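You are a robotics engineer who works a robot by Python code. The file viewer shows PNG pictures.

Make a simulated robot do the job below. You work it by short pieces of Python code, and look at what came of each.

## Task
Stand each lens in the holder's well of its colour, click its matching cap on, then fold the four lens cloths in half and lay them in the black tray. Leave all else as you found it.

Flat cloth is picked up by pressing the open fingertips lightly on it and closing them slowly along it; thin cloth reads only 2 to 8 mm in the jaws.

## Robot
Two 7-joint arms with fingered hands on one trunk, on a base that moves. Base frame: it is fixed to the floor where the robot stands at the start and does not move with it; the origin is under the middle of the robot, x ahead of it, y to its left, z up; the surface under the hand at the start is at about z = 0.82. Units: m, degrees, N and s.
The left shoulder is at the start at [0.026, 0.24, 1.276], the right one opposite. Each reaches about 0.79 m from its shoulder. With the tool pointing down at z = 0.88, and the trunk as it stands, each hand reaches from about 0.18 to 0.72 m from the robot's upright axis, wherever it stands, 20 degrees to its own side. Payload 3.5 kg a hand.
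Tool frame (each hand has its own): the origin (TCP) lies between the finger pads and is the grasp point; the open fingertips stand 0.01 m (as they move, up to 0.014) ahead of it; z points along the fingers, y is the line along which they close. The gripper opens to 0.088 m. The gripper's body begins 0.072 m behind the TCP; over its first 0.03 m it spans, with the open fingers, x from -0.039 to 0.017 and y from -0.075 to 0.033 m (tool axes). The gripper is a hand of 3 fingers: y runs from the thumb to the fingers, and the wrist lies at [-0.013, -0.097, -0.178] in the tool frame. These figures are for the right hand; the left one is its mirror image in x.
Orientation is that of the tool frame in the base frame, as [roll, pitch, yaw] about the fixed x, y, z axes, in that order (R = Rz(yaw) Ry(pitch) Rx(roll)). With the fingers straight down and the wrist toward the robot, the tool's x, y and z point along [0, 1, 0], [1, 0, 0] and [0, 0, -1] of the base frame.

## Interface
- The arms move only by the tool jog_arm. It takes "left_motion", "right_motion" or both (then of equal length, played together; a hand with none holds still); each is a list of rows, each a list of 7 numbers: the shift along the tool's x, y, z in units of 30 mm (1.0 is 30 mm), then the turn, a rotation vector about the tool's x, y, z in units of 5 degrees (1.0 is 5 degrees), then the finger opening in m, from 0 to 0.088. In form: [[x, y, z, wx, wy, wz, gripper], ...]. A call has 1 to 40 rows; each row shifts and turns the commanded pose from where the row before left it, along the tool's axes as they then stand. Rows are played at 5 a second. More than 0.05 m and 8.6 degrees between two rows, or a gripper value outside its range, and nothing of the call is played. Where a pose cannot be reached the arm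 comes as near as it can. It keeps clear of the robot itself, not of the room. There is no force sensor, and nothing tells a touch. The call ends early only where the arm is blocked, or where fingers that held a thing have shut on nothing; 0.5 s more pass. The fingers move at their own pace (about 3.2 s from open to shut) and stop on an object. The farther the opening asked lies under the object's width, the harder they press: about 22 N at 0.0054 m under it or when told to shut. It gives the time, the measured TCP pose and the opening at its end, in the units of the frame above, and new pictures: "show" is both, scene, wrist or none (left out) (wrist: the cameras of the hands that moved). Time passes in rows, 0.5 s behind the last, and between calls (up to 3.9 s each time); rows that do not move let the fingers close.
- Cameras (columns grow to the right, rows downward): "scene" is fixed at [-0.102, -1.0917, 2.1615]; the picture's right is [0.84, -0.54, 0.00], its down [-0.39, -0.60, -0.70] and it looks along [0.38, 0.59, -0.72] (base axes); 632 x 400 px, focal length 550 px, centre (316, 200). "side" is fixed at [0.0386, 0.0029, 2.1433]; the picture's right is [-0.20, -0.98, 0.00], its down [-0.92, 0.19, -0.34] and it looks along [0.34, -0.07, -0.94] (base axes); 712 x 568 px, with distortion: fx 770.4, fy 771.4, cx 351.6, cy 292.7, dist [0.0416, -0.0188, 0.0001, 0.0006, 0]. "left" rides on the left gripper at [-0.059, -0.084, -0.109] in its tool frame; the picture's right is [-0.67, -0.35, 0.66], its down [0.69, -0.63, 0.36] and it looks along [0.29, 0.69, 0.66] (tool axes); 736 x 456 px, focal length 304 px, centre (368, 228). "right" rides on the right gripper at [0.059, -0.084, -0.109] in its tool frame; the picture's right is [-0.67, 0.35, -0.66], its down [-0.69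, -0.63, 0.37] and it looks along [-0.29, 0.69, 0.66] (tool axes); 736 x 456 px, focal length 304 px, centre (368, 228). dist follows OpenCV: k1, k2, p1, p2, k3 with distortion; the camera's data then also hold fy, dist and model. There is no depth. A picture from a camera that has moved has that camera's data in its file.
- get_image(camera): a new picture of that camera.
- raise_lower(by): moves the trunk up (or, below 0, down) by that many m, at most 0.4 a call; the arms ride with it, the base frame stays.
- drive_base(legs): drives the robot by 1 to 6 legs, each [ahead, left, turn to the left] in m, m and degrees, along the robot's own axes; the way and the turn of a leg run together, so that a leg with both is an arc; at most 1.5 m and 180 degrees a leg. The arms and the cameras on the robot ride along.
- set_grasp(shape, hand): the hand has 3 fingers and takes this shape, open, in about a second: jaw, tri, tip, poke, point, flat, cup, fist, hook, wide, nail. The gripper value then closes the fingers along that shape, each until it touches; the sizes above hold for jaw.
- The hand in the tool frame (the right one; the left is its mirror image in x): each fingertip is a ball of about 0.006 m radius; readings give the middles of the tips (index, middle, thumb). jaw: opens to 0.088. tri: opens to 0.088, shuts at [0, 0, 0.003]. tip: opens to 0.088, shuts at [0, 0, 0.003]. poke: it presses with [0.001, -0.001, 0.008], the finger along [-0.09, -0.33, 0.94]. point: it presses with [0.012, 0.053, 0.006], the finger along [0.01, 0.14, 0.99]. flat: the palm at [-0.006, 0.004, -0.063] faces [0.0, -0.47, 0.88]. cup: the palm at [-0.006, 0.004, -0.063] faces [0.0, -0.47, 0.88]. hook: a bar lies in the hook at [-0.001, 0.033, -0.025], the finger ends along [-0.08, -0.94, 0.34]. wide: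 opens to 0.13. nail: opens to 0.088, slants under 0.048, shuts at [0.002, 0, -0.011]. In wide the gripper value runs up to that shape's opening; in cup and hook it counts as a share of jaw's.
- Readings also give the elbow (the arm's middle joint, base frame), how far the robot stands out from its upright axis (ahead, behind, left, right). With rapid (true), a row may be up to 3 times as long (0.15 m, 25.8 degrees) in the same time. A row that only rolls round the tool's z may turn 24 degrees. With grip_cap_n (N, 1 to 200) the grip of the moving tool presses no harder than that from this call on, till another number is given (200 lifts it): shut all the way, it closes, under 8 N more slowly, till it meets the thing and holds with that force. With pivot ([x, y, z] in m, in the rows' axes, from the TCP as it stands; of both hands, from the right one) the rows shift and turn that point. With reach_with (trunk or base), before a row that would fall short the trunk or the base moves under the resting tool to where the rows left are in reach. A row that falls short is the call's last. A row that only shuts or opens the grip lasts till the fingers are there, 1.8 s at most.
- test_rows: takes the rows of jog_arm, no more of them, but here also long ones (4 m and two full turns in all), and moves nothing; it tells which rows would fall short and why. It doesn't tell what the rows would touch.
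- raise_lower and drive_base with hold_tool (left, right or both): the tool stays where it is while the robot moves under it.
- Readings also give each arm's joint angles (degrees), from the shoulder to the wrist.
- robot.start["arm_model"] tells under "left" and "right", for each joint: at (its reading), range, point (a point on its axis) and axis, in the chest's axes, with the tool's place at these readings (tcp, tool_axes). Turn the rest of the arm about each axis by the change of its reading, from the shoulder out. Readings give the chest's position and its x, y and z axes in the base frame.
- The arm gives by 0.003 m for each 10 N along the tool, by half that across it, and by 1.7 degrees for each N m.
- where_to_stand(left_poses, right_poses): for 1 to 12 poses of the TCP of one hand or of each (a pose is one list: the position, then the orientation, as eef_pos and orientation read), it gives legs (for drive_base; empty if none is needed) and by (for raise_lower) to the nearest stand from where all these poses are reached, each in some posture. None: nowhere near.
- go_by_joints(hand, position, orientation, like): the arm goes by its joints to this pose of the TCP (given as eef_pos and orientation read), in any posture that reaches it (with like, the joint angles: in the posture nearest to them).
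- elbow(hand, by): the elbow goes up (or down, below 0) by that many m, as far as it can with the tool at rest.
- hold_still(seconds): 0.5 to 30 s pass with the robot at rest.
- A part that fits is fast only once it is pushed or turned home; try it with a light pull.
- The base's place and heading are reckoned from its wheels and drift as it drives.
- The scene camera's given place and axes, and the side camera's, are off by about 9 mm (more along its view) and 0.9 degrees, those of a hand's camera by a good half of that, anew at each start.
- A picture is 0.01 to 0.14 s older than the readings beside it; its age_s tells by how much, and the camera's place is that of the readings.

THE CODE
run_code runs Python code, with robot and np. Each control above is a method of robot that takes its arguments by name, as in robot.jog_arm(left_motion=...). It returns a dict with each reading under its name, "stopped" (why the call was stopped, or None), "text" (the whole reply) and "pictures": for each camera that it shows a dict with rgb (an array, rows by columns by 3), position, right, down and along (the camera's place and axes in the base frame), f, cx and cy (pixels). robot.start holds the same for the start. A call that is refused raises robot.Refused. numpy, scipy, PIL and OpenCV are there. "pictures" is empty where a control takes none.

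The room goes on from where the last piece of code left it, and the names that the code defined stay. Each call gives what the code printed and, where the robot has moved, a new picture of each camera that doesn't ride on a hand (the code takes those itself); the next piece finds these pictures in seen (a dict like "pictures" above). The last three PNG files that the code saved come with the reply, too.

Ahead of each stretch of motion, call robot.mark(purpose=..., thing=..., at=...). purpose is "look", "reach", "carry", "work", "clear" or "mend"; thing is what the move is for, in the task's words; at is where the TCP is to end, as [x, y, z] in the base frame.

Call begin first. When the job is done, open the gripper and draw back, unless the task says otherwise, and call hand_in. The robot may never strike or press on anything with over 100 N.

Request:
begin()

```text
The code runs in /workdir/runs/start0.
clock: 0.0
left_eef_pos: [0.4013, 0.0549, 1.0135]
left_orientation: [-180.0, 0.0, 90.0]
left_grip_width: 0.0877
left_shape: jaw
left_fingertips: [[-0.0056, 0.0496, 0.0022], [0.0089, 0.0501, 0.0026], [-0.0004, -0.05, 0.0007]]
left_joint angles: [19.9, -4.6, -27.1, 121.7, 34.7, -135.5, 76.0]
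left_elbow: [0.135, 0.195, 0.998]
right_eef_pos: [0.4083, -0.2272, 1.0137]
right_orientation: [-179.9, -0.1, 90.1]
right_grip_width: 0.0877
right_shape: jaw
right_fingertips: [[0.0048, 0.0489, 0.0027], [-0.0084, 0.0503, 0.0024], [-0.0001, -0.0511, 0.0008]]
right_joint angles: [13.5, 2.8, 2.6, 130.7, 50.3, -132.6, 51.3]
right_elbow: [0.111, -0.252, 0.986]
trunk travel left (down, up): [-0.35, 0.104]
robot x, y, heading: [0.0016, -0.0012, 0.1]
stands out: [0.47, 0.23, 0.3, 0.3]
chest position: [-0.019, -0.0006, 1.2754]
chest axes: [[0.9995, 0.0, -0.0319], [0.0, 1.0, 0.0005], [0.0319, -0.0005, 0.9995]]
at 0 s; pictures: scene, side
```

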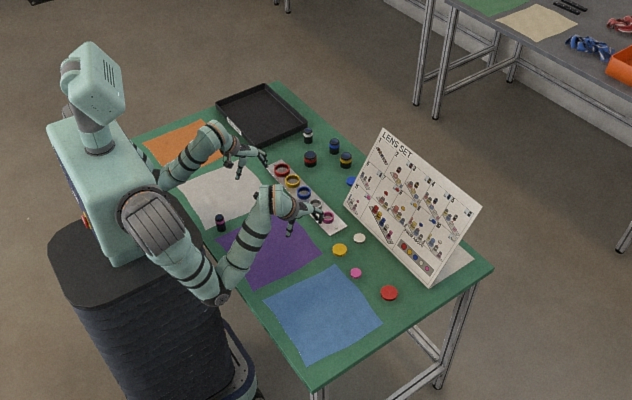

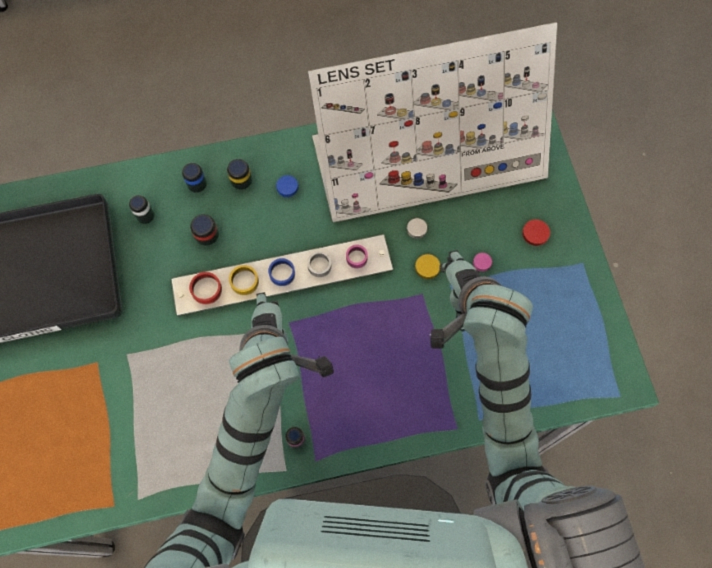

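```python
import numpy as np, cv2
from PIL import Image
print(robot.start.keys())
for k,v in robot.start.items():
    if k not in('pictures','text'): print(k, v)
for k,v in robot.start['pictures'].items():
    print(k,{a:b for a,b in v.items() if a!='rgb'})
s=robot.start['pictures']['side']['rgb']
Image.fromarray(s).resize((712*2,568*2),Image.LANCZOS).save('a.png')
Image.fromarray(s[10:230,300:570]).resize((270*5,220*5),Image.LANCZOS).save('b.png')
s=robot.start['pictures']['scene']['rgb']
Image.fromarray(s[60:400,120:520]).resize((400*4,340*4),Image.LANCZOS).save('c.png')
```

```text
dict_keys(['stopped', 'text', 'clock', 'left_eef_pos', 'left_orientation', 'left_grip_width', 'left_shape', 'left_fingertips', 'left_joint angles', 'left_elbow', 'right_eef_pos', 'right_orientation', 'right_grip_width', 'right_shape', 'right_fingertips', 'right_joint angles', 'right_elbow', 'trunk travel left (down, up)', 'robot x, y, heading', 'stands out', 'chest position', 'chest axes', 'pictures', 'arm_model'])
stopped None
clock 0.0
left_eef_pos [0.4013, 0.0549, 1.0135]
left_orientation [-180.0, 0.0, 90.0]
left_grip_width 0.0877
left_shape jaw
left_fingertips [[-0.0056, 0.0496, 0.0022], [0.0089, 0.0501, 0.0026], [-0.0004, -0.05, 0.0007]]
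left_joint angles [19.9, -4.6, -27.1, 121.7, 34.7, -135.5, 76.0]
left_elbow [0.135, 0.195, 0.998]
right_eef_pos [0.4083, -0.2272, 1.0137]
right_orientation [-179.9, -0.1, 90.1]
right_grip_width 0.0877
right_shape jaw
right_fingertips [[0.0048, 0.0489, 0.0027], [-0.0084, 0.0503, 0.0024], [-0.0001, -0.0511, 0.0008]]
right_joint angles [13.5, 2.8, 2.6, 130.7, 50.3, -132.6, 51.3]
right_elbow [0.111, -0.252, 0.986]
trunk travel left (down, up) [-0.35, 0.104]
robot x, y, heading [0.0016, -0.0012, 0.1]
stands out [0.47, 0.23, 0.3, 0.3]
chest position [-0.019, -0.0006, 1.2754]
chest axes [[0.9995, 0.0, -0.0319], [0.0, 1.0, 0.0005], [0.0319, -0.0005, 0.9995]]
arm_model {'left': {'at': [19.86, -4.59, -27.09, 121.75, 34.73, -135.54, 75.98], 'range': [[-66.0, 170.0], [-23.0, 147.0], [-147.0, 147.0], [2.0, 144.0], [-164.0, 164.0], [-164.0, 164.0], [-172.0, 172.0]], 'point': [[0.0382, 0.1736, 0.0011], [0.0449, 0.2407, 0.0022], [0.0735, 0.2319, -0.0831], [0.1628, 0.196, -0.2728], [0.2279, 0.148, -0.2211], [0.3243, 0.0686, -0.0721], [0.3588, 0.0686, -0.115]], 'axis': [[0.0004, -0.9555, -0.295], [0.9401, -0.1002, 0.3259], [-0.3168, 0.0968, 0.9435], [-0.5403, -0.836, -0.0957], [-0.4962, 0.4084, -0.7661], [-0.968, -0.2099, -0.1378], [-0.6276, 0.0001, 0.7785]], 'slides': [False, False, False, False, False, False, False], 'tcp': [0.427, 0.0559, -0.2467], 'tool_axes': [[-0.0001, 1.0, -0.0003], [0.9995, 0.0001, 0.0327], [0.0327, -0.0003, -0.9995]]}, 'right': {'at': [13.47, 2.78, 2.59, 130.69, 50.34, -132.58, 51.34], 'range': [[-66.0, 170.0], [-23.0, 147.0], [-147.0, 147.0], [2.0, 144.0], [-164.0, 164.0], [-164.0, 164.0], [-172.0, 172.0]], 'point': [[0.0382, -0.1724, 0.0012], [0.0428, -0.2396, 0.0018], [0.0633, -0.2433, -0.0861], [0.1393, -0.2513, -0.2847], [0.2166, -0.2477, -0.228], [0.3314, -0.2389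, -0.0714], [0.3659, -0.2389, -0.1142]], 'axis': [[-0.0004, -0.9552, 0.296], [-0.9722, -0.0689, -0.2239], [0.227, -0.0412, -0.973], [0.0138, -0.9989, 0.0455], [0.5905, 0.0449, 0.8058], [0.8409, -0.5401, 0.0346], [0.6273, 0.0006, -0.7788]], 'slides': [False, False, False, False, False, False, False], 'tcp': [0.4339, -0.2262, -0.246], 'tool_axes': [[-0.001, 1.0, 0.0], [0.9995, 0.001, 0.0322], [0.0322, 0.0, -0.9995]]}}
scene {'position': array([-0.102 , -1.0917,  2.1615]), 'right': array([ 0.8404, -0.5419,  0.    ]), 'down': array([-0.3889, -0.6031, -0.6964]), 'along': array([ 0.3774,  0.5852, -0.7177]), 'f': 549.5, 'cx': 316.0, 'cy': 200.0, 'age_s': 0.126}
right {'position': array([ 0.3242, -0.1684,  1.1233]), 'right': array([ 0.3507, -0.6704,  0.6538]), 'down': array([-0.6289, -0.686 , -0.3659]), 'along': array([ 0.6938, -0.2829, -0.6623]), 'f': 303.5, 'cx': 368.0, 'cy': 228.0, 'age_s': 0.115}
left {'position': array([ 0.3174, -0.0033,  1.1226]), 'right': array([-0.3488, -0.6693, -0.6559]), 'down': array([-0.6304,  0.6855, -0.3642]), 'along': array([ 0.6935,  0.2864, -0.6611]), 'f': 303.5, 'cx': 368.0, 'cy': 228.0, 'age_s': 0.127}
side {'position': array([0.0386, 0.0029, 2.1433]), 'right': array([-0.201 , -0.9796,  0.    ]), 'down': array([-0.9196,  0.1887, -0.3445]), 'along': array([ 0.3375, -0.0692, -0.9388]), 'f': 770.4, 'cx': 351.6, 'cy': 292.7, 'fy': 771.4, 'dist': array([ 0.0416, -0.0188,  0.0001,  0.0006,  0.    ]), 'model': 'radial', 'age_s': 0.119}
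at 0 s; pictures: a.png, b.png, c.png
```

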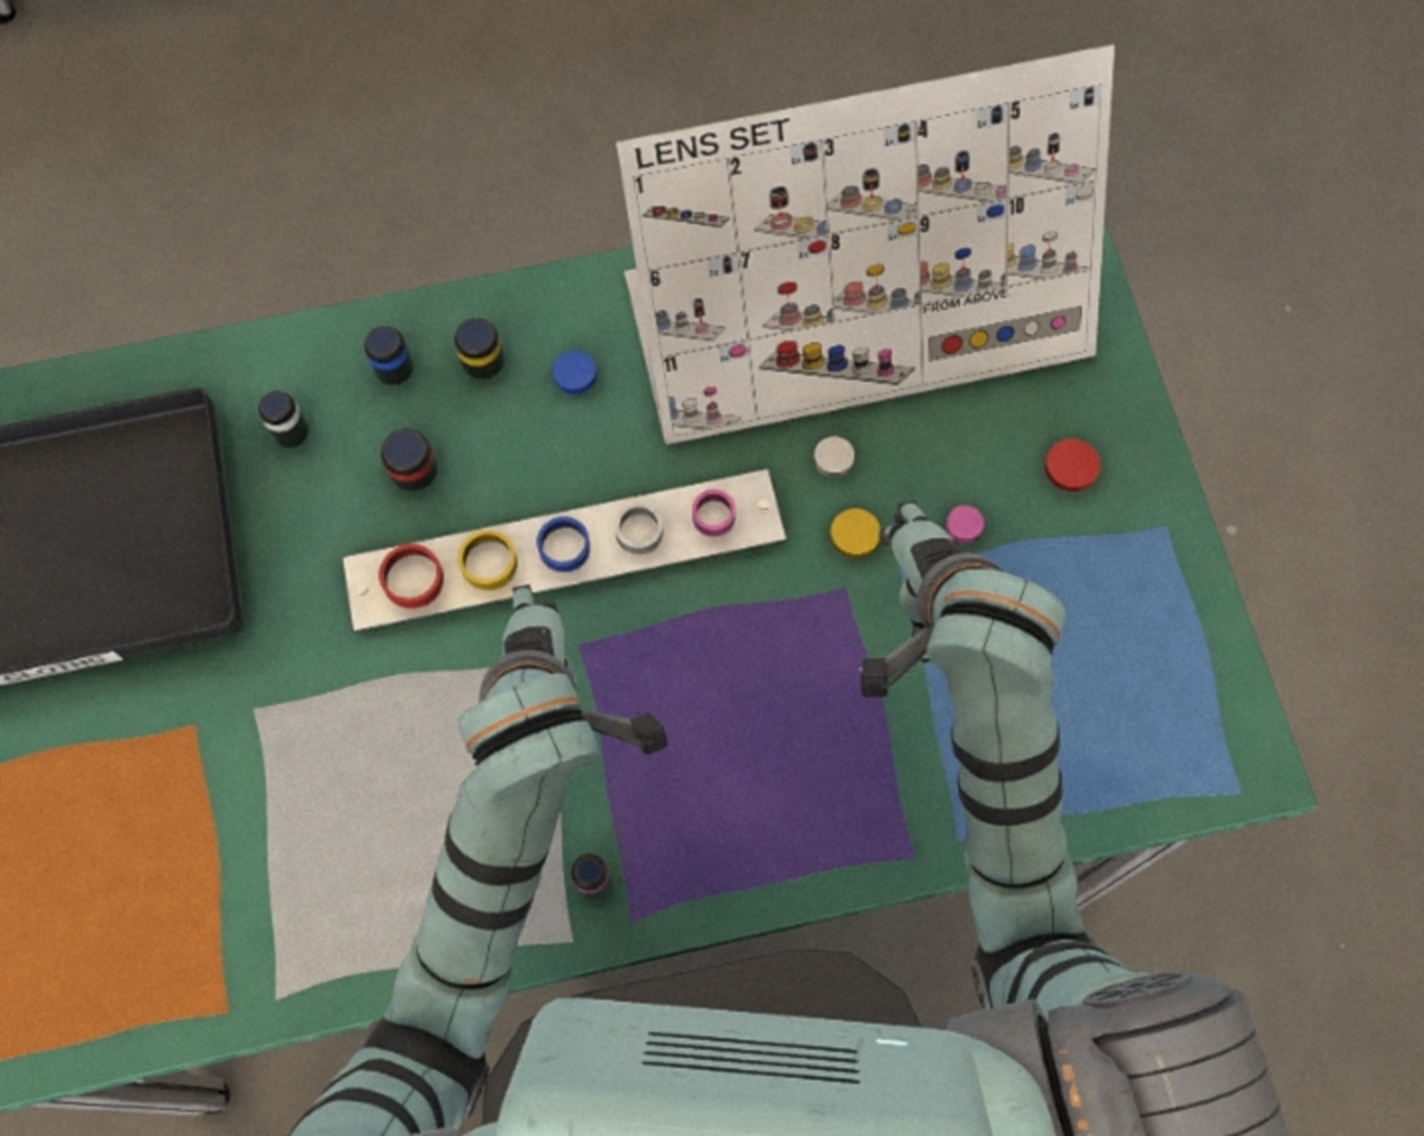

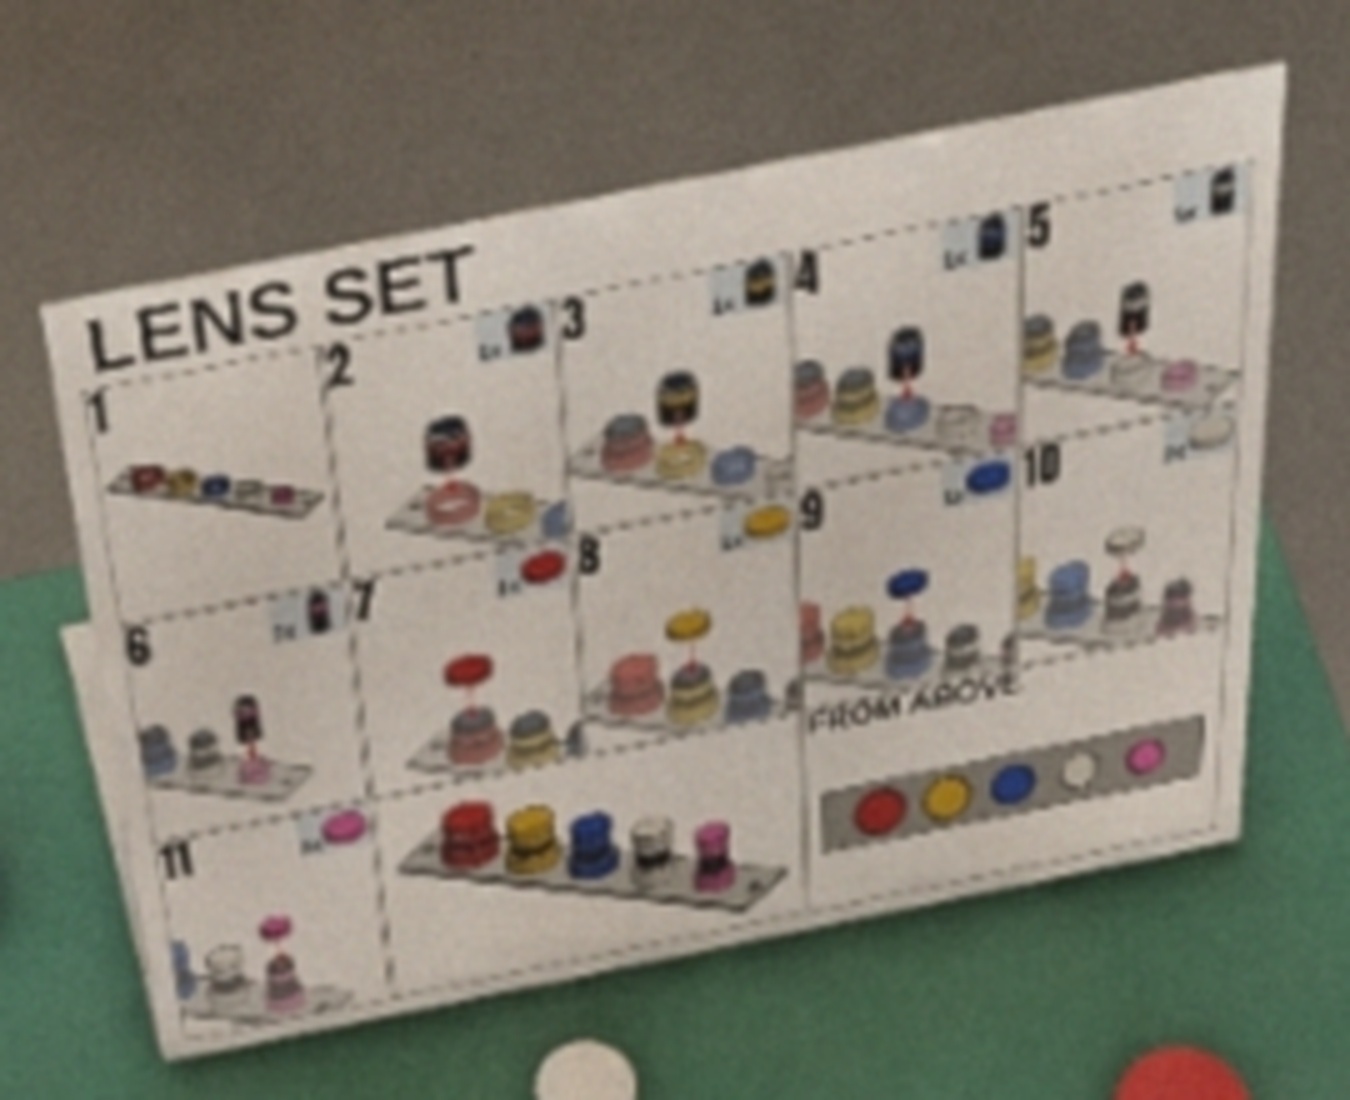

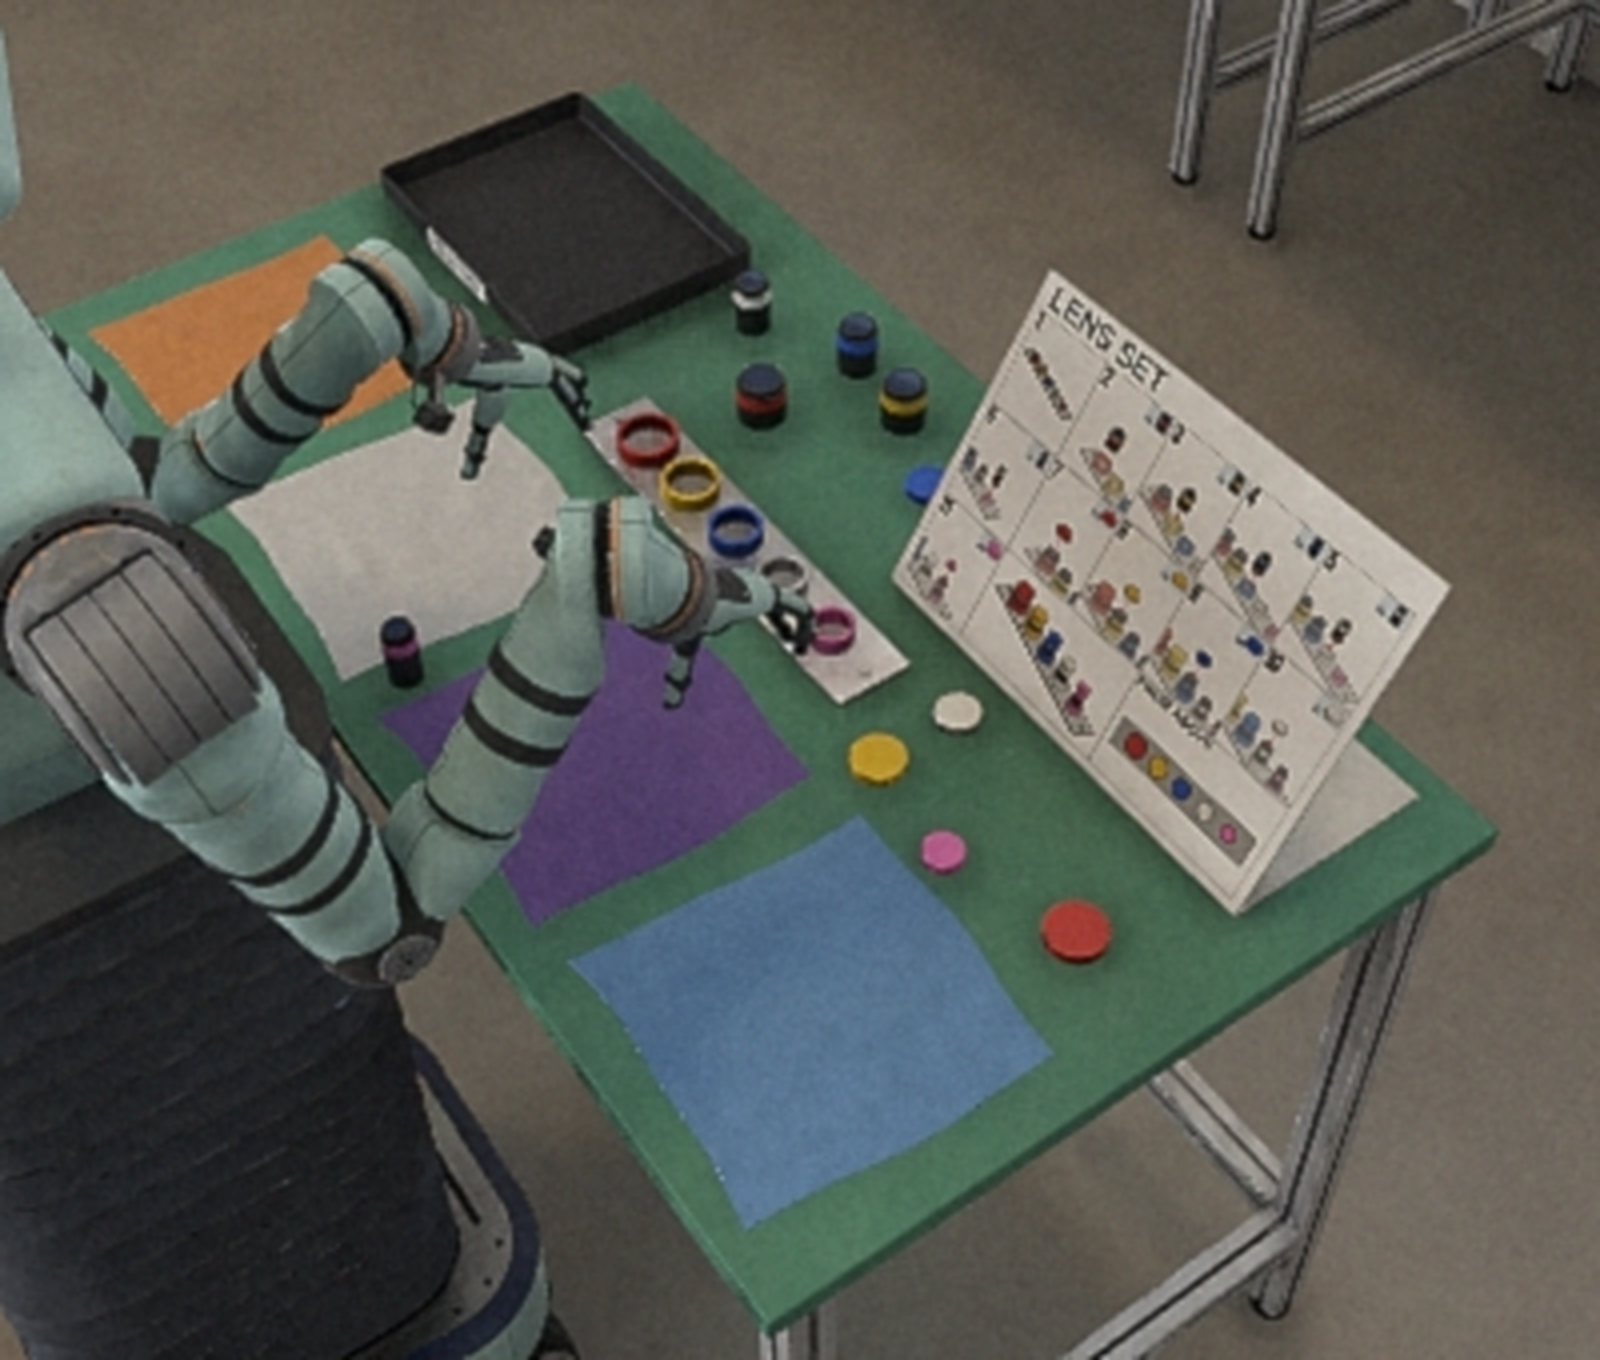

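```python
P0=robot.start['pictures']
for k in ('left','right'):
    Image.fromarray(P0[k]['rgb']).resize((736*2,456*2),Image.LANCZOS).save(k+'.png')
print(robot.start['text'])
import os; print(os.listdir('.'))
print([m for m in dir(robot) if not m.startswith('_')])
```

```text
clock: 0.0
left_eef_pos: [0.4013, 0.0549, 1.0135]
left_orientation: [-180.0, 0.0, 90.0]
left_grip_width: 0.0877
left_shape: jaw
left_fingertips: [[-0.0056, 0.0496, 0.0022], [0.0089, 0.0501, 0.0026], [-0.0004, -0.05, 0.0007]]
left_joint angles: [19.9, -4.6, -27.1, 121.7, 34.7, -135.5, 76.0]
left_elbow: [0.135, 0.195, 0.998]
right_eef_pos: [0.4083, -0.2272, 1.0137]
right_orientation: [-179.9, -0.1, 90.1]
right_grip_width: 0.0877
right_shape: jaw
right_fingertips: [[0.0048, 0.0489, 0.0027], [-0.0084, 0.0503, 0.0024], [-0.0001, -0.0511, 0.0008]]
right_joint angles: [13.5, 2.8, 2.6, 130.7, 50.3, -132.6, 51.3]
right_elbow: [0.111, -0.252, 0.986]
trunk travel left (down, up): [-0.35, 0.104]
robot x, y, heading: [0.0016, -0.0012, 0.1]
stands out: [0.47, 0.23, 0.3, 0.3]
chest position: [-0.019, -0.0006, 1.2754]
chest axes: [[0.9995, 0.0, -0.0319], [0.0, 1.0, 0.0005], [0.0319, -0.0005, 0.9995]]
['now.json', '.link', '.new', 'a.png', '.mark', 'c.png', '.shown', 'printed.txt', 'left.png', 'pics', 'b.png', 'right.png']
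['Refused', 'start']
at 0 s; pictures: left.png, right.png
```

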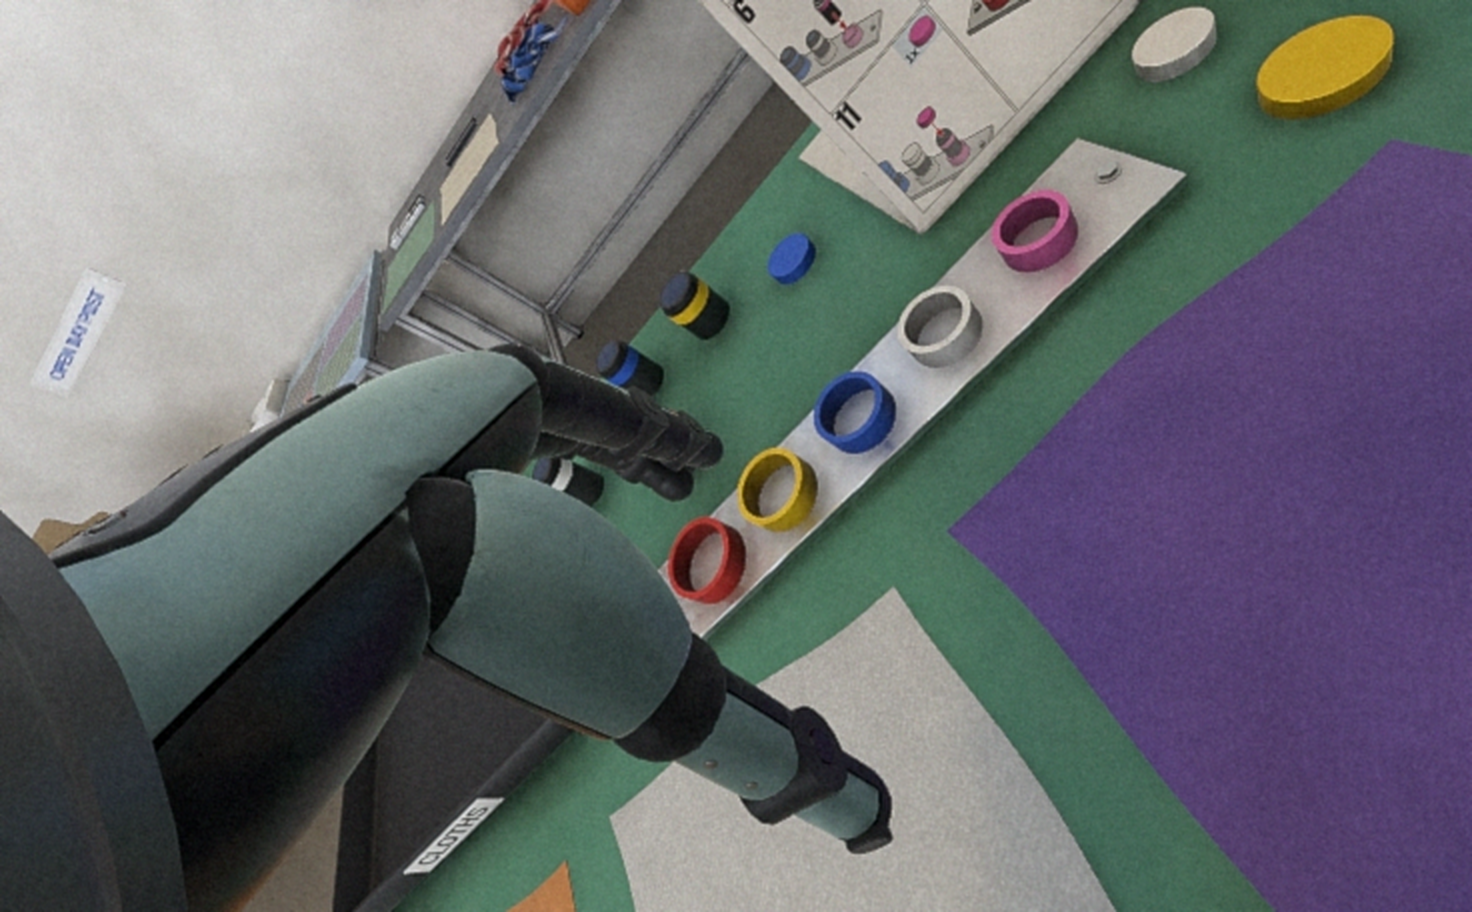

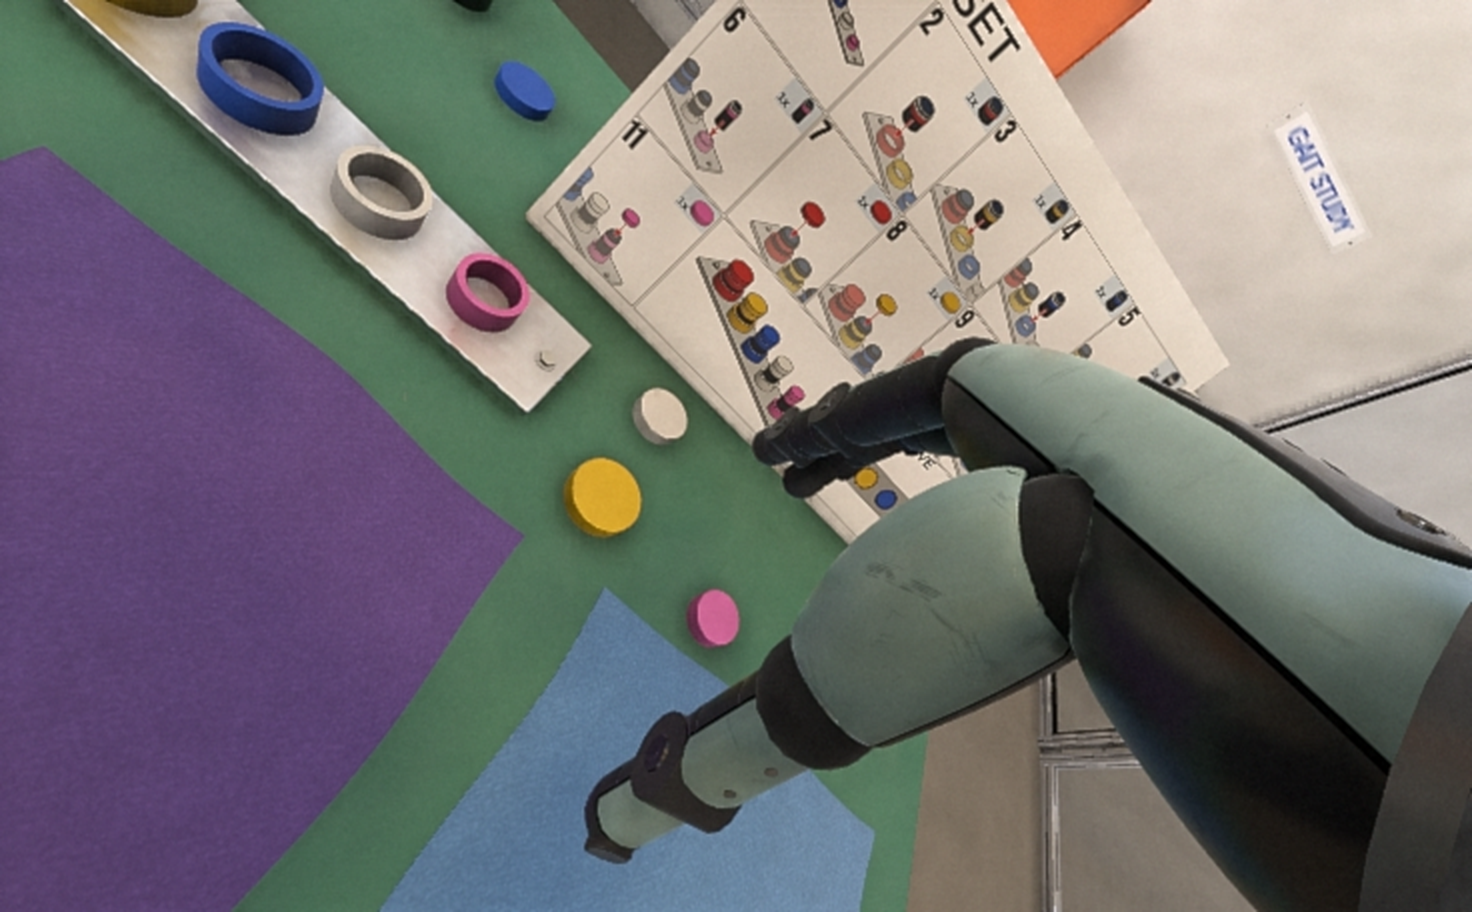

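```python
from scipy.spatial.transform import Rotation as Rot
from scipy.optimize import least_squares
from PIL import ImageDraw
def camR(c): 
    R=np.array([c['right'],c['down'],c['along']]).T
    u,s,vt=np.linalg.svd(R); return u@vt
def proj(c,P):
    P=np.atleast_2d(P).astype(float); q=(P-np.array(c['position']))@camR(c)
    x=q[:,0]/q[:,2]; y=q[:,1]/q[:,2]
    if 'dist' in c:
        k1,k2,p1,p2,k3=c['dist']; r2=x*x+y*y; g=1+k1*r2+k2*r2**2+k3*r2**3
        x,y=x*g+2*p1*x*y+p2*(r2+2*x*x), y*g+p1*(r2+2*y*y)+2*p2*x*y
    return np.stack([c['cx']+c['f']*x,c['cy']+c.get('fy',c['f'])*y],1)
def ray(c,uv):
    uv=np.atleast_2d(uv).astype(float)
    x=(uv[:,0]-c['cx'])/c['f']; y=(uv[:,1]-c['cy'])/c.get('fy',c['f'])
    if 'dist' in c:
        k1,k2,p1,p2,k3=c['dist']; x0,y0=x.copy(),y.copy()
        for _ in range(8):
            r2=x*x+y*y; g=1+k1*r2+k2*r2**2+k3*r2**3
            x,y=(x0-2*p1*x*y-p2*(r2+2*x*x))/g,(y0-p1*(r2+2*y*y)-2*p2*x*y)/g
    d=np.stack([x,y,np.ones_like(x)],1)@camR(c).T
    return d/np.linalg.norm(d,axis=1,keepdims=True)
def onz(c,uv,z):
    d=ray(c,uv); p=np.array(c['position']); t=(z-p[2])/d[:,2]
    return p+d*t[:,None]
def tri(obs):
    A=np.zeros((3,3));b=np.zeros(3)
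    for c,uv in obs:
        d=ray(c,uv)[0]; M=np.eye(3)-np.outer(d,d); A+=M;b+=M@np.array(c['position'])
    return np.linalg.solve(A,b)
def crop(c,x0,y0,x1,y1,s,name=None,pts=None,grid=10,gamma=1.0,lines=None):
    rgb=c['rgb'] if isinstance(c,dict) else c
    x0=int(max(0,x0));y0=int(max(0,y0));x1=int(min(rgb.shape[1],x1));y1=int(min(rgb.shape[0],y1))
    a=rgb[y0:y1,x0:x1]
    if gamma!=1: a=(255*(a/255.)**gamma).astype(np.uint8)
    im=Image.fromarray(a).resize(((x1-x0)*s,(y1-y0)*s),Image.BICUBIC)
    d=ImageDraw.Draw(im)
    # pixel coordinate convention: continuous, pixel i covers [i,i+1)
    if grid:
        for x in range(-(-x0//grid)*grid,x1,grid):
            d.line([((x-x0)*s,0),((x-x0)*s,6)],fill=(255,255,0)); 
            if x%(grid*2)==0:d.text(((x-x0)*s+2,6),str(x),fill=(255,255,0))
        for y in range(-(-y0//grid)*grid,y1,grid):
            d.line([(0,(y-y0)*s),(6,(y-y0)*s)],fill=(255,255,0)); 
            if y%(grid*2)==0:d.text((8,(y-y0)*s-4),str(y),fill=(255,255,0))
    if pts is not None:
        for u,v in np.atleast_2d(pts):
            X=(u-x0)*s;Y=(v-y0)*s
            d.ellipse([X-1.2,Y-1.2,X+1.2,Y+1.2],fill=(0,255,255))
    if lines is not None:
        for L in lines:
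            d.line([((u-x0)*s,(v-y0)*s) for u,v in L],fill=(0,255,255),width=1)
    if name: im.save(name)
    return im
crop(P0['side'],110,140,410,330,5,'a.png',gamma=.8)
crop(P0['left'],250,0,720,340,3,'b.png',gamma=.8)
crop(P0['right'],20,0,420,340,4,'c.png',gamma=.8)
```

```text
at 0 s; pictures: a.png, b.png, c.png
```

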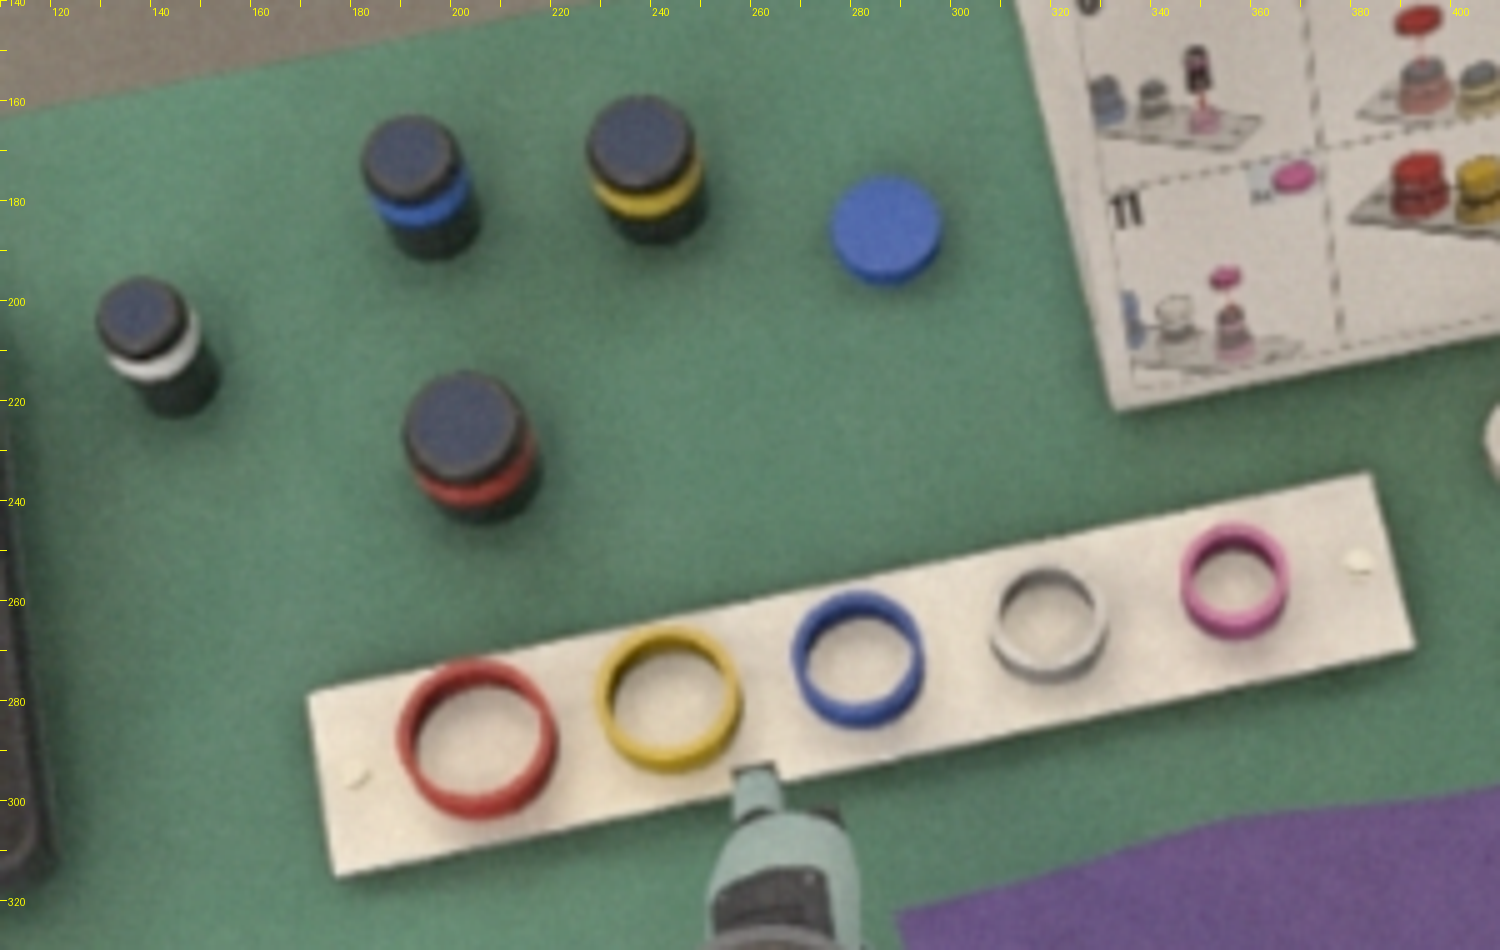

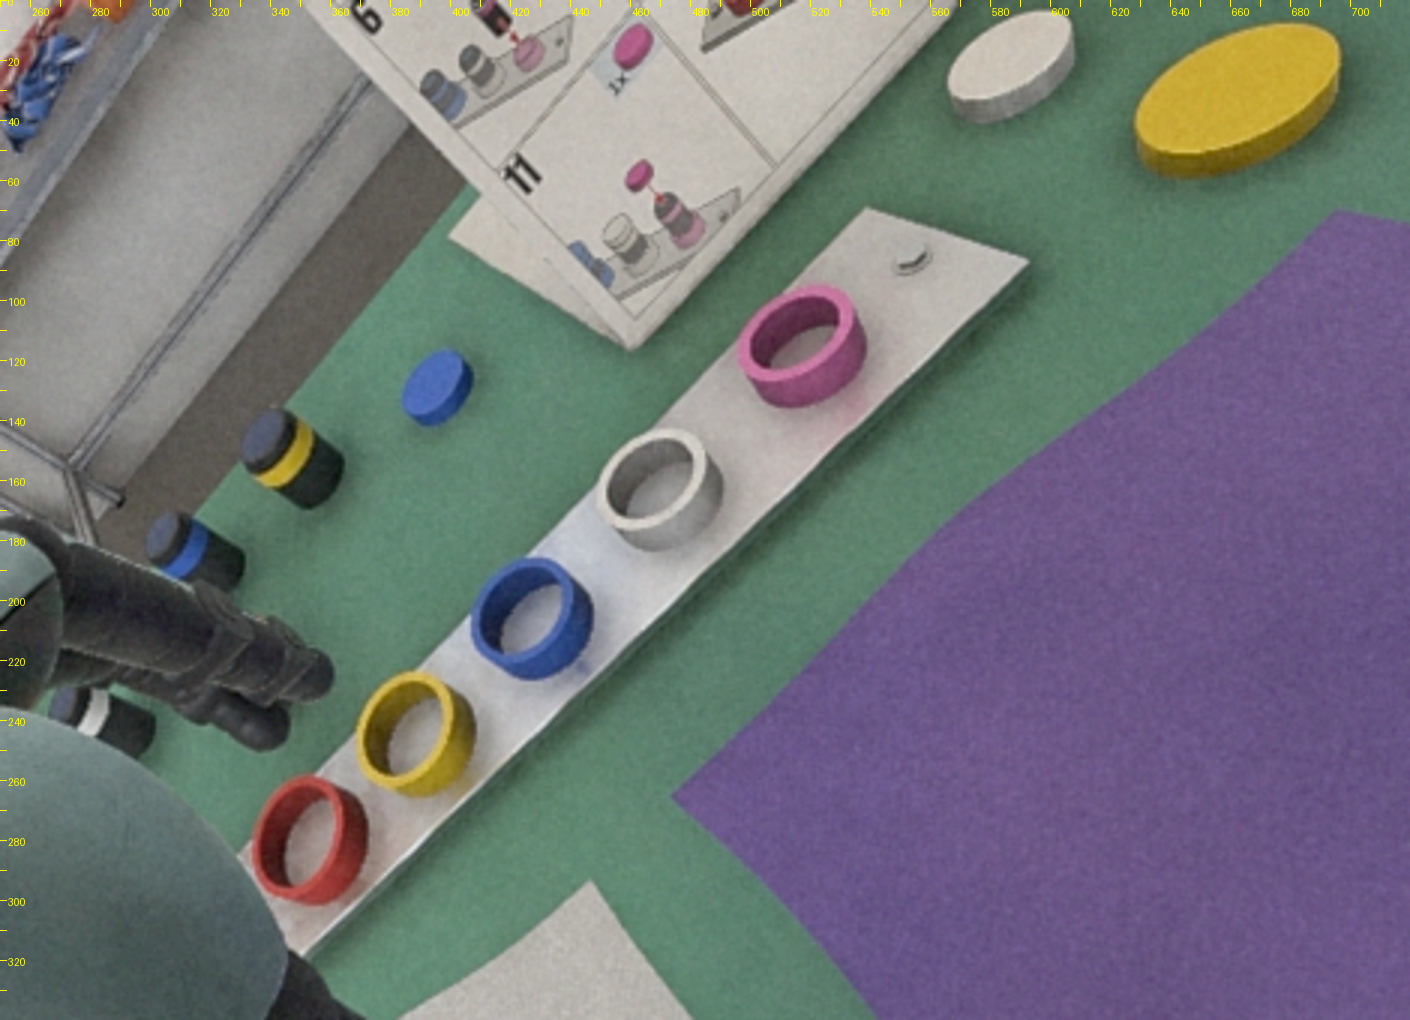

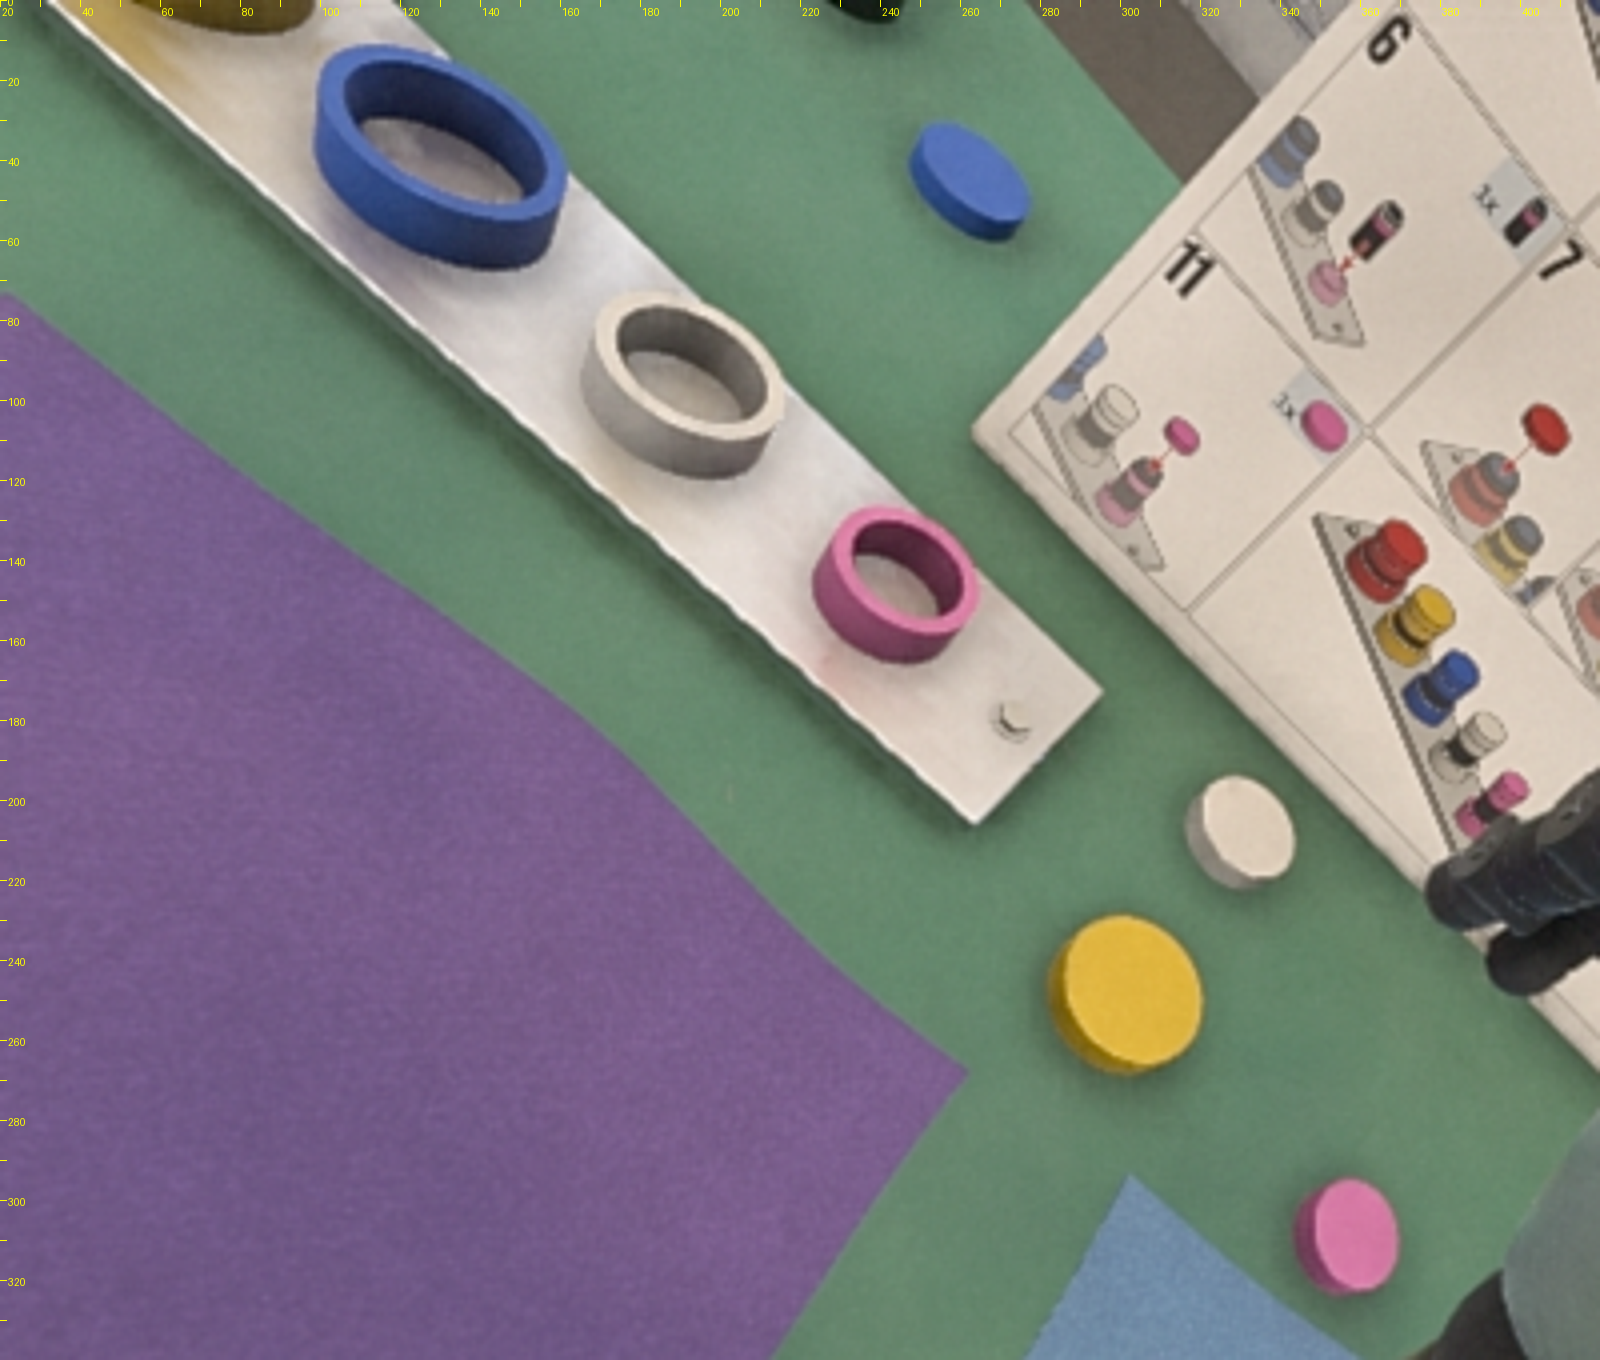

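```python
crop(P0['side'],380,190,680,450,5,'a.png',gamma=.8)
crop(P0['scene'],200,70,420,320,6,'b.png',gamma=.8)
crop(P0['side'],0,180,340,560,4,'c.png',gamma=.8)
```

```text
at 0 s; pictures: a.png, b.png, c.png
```

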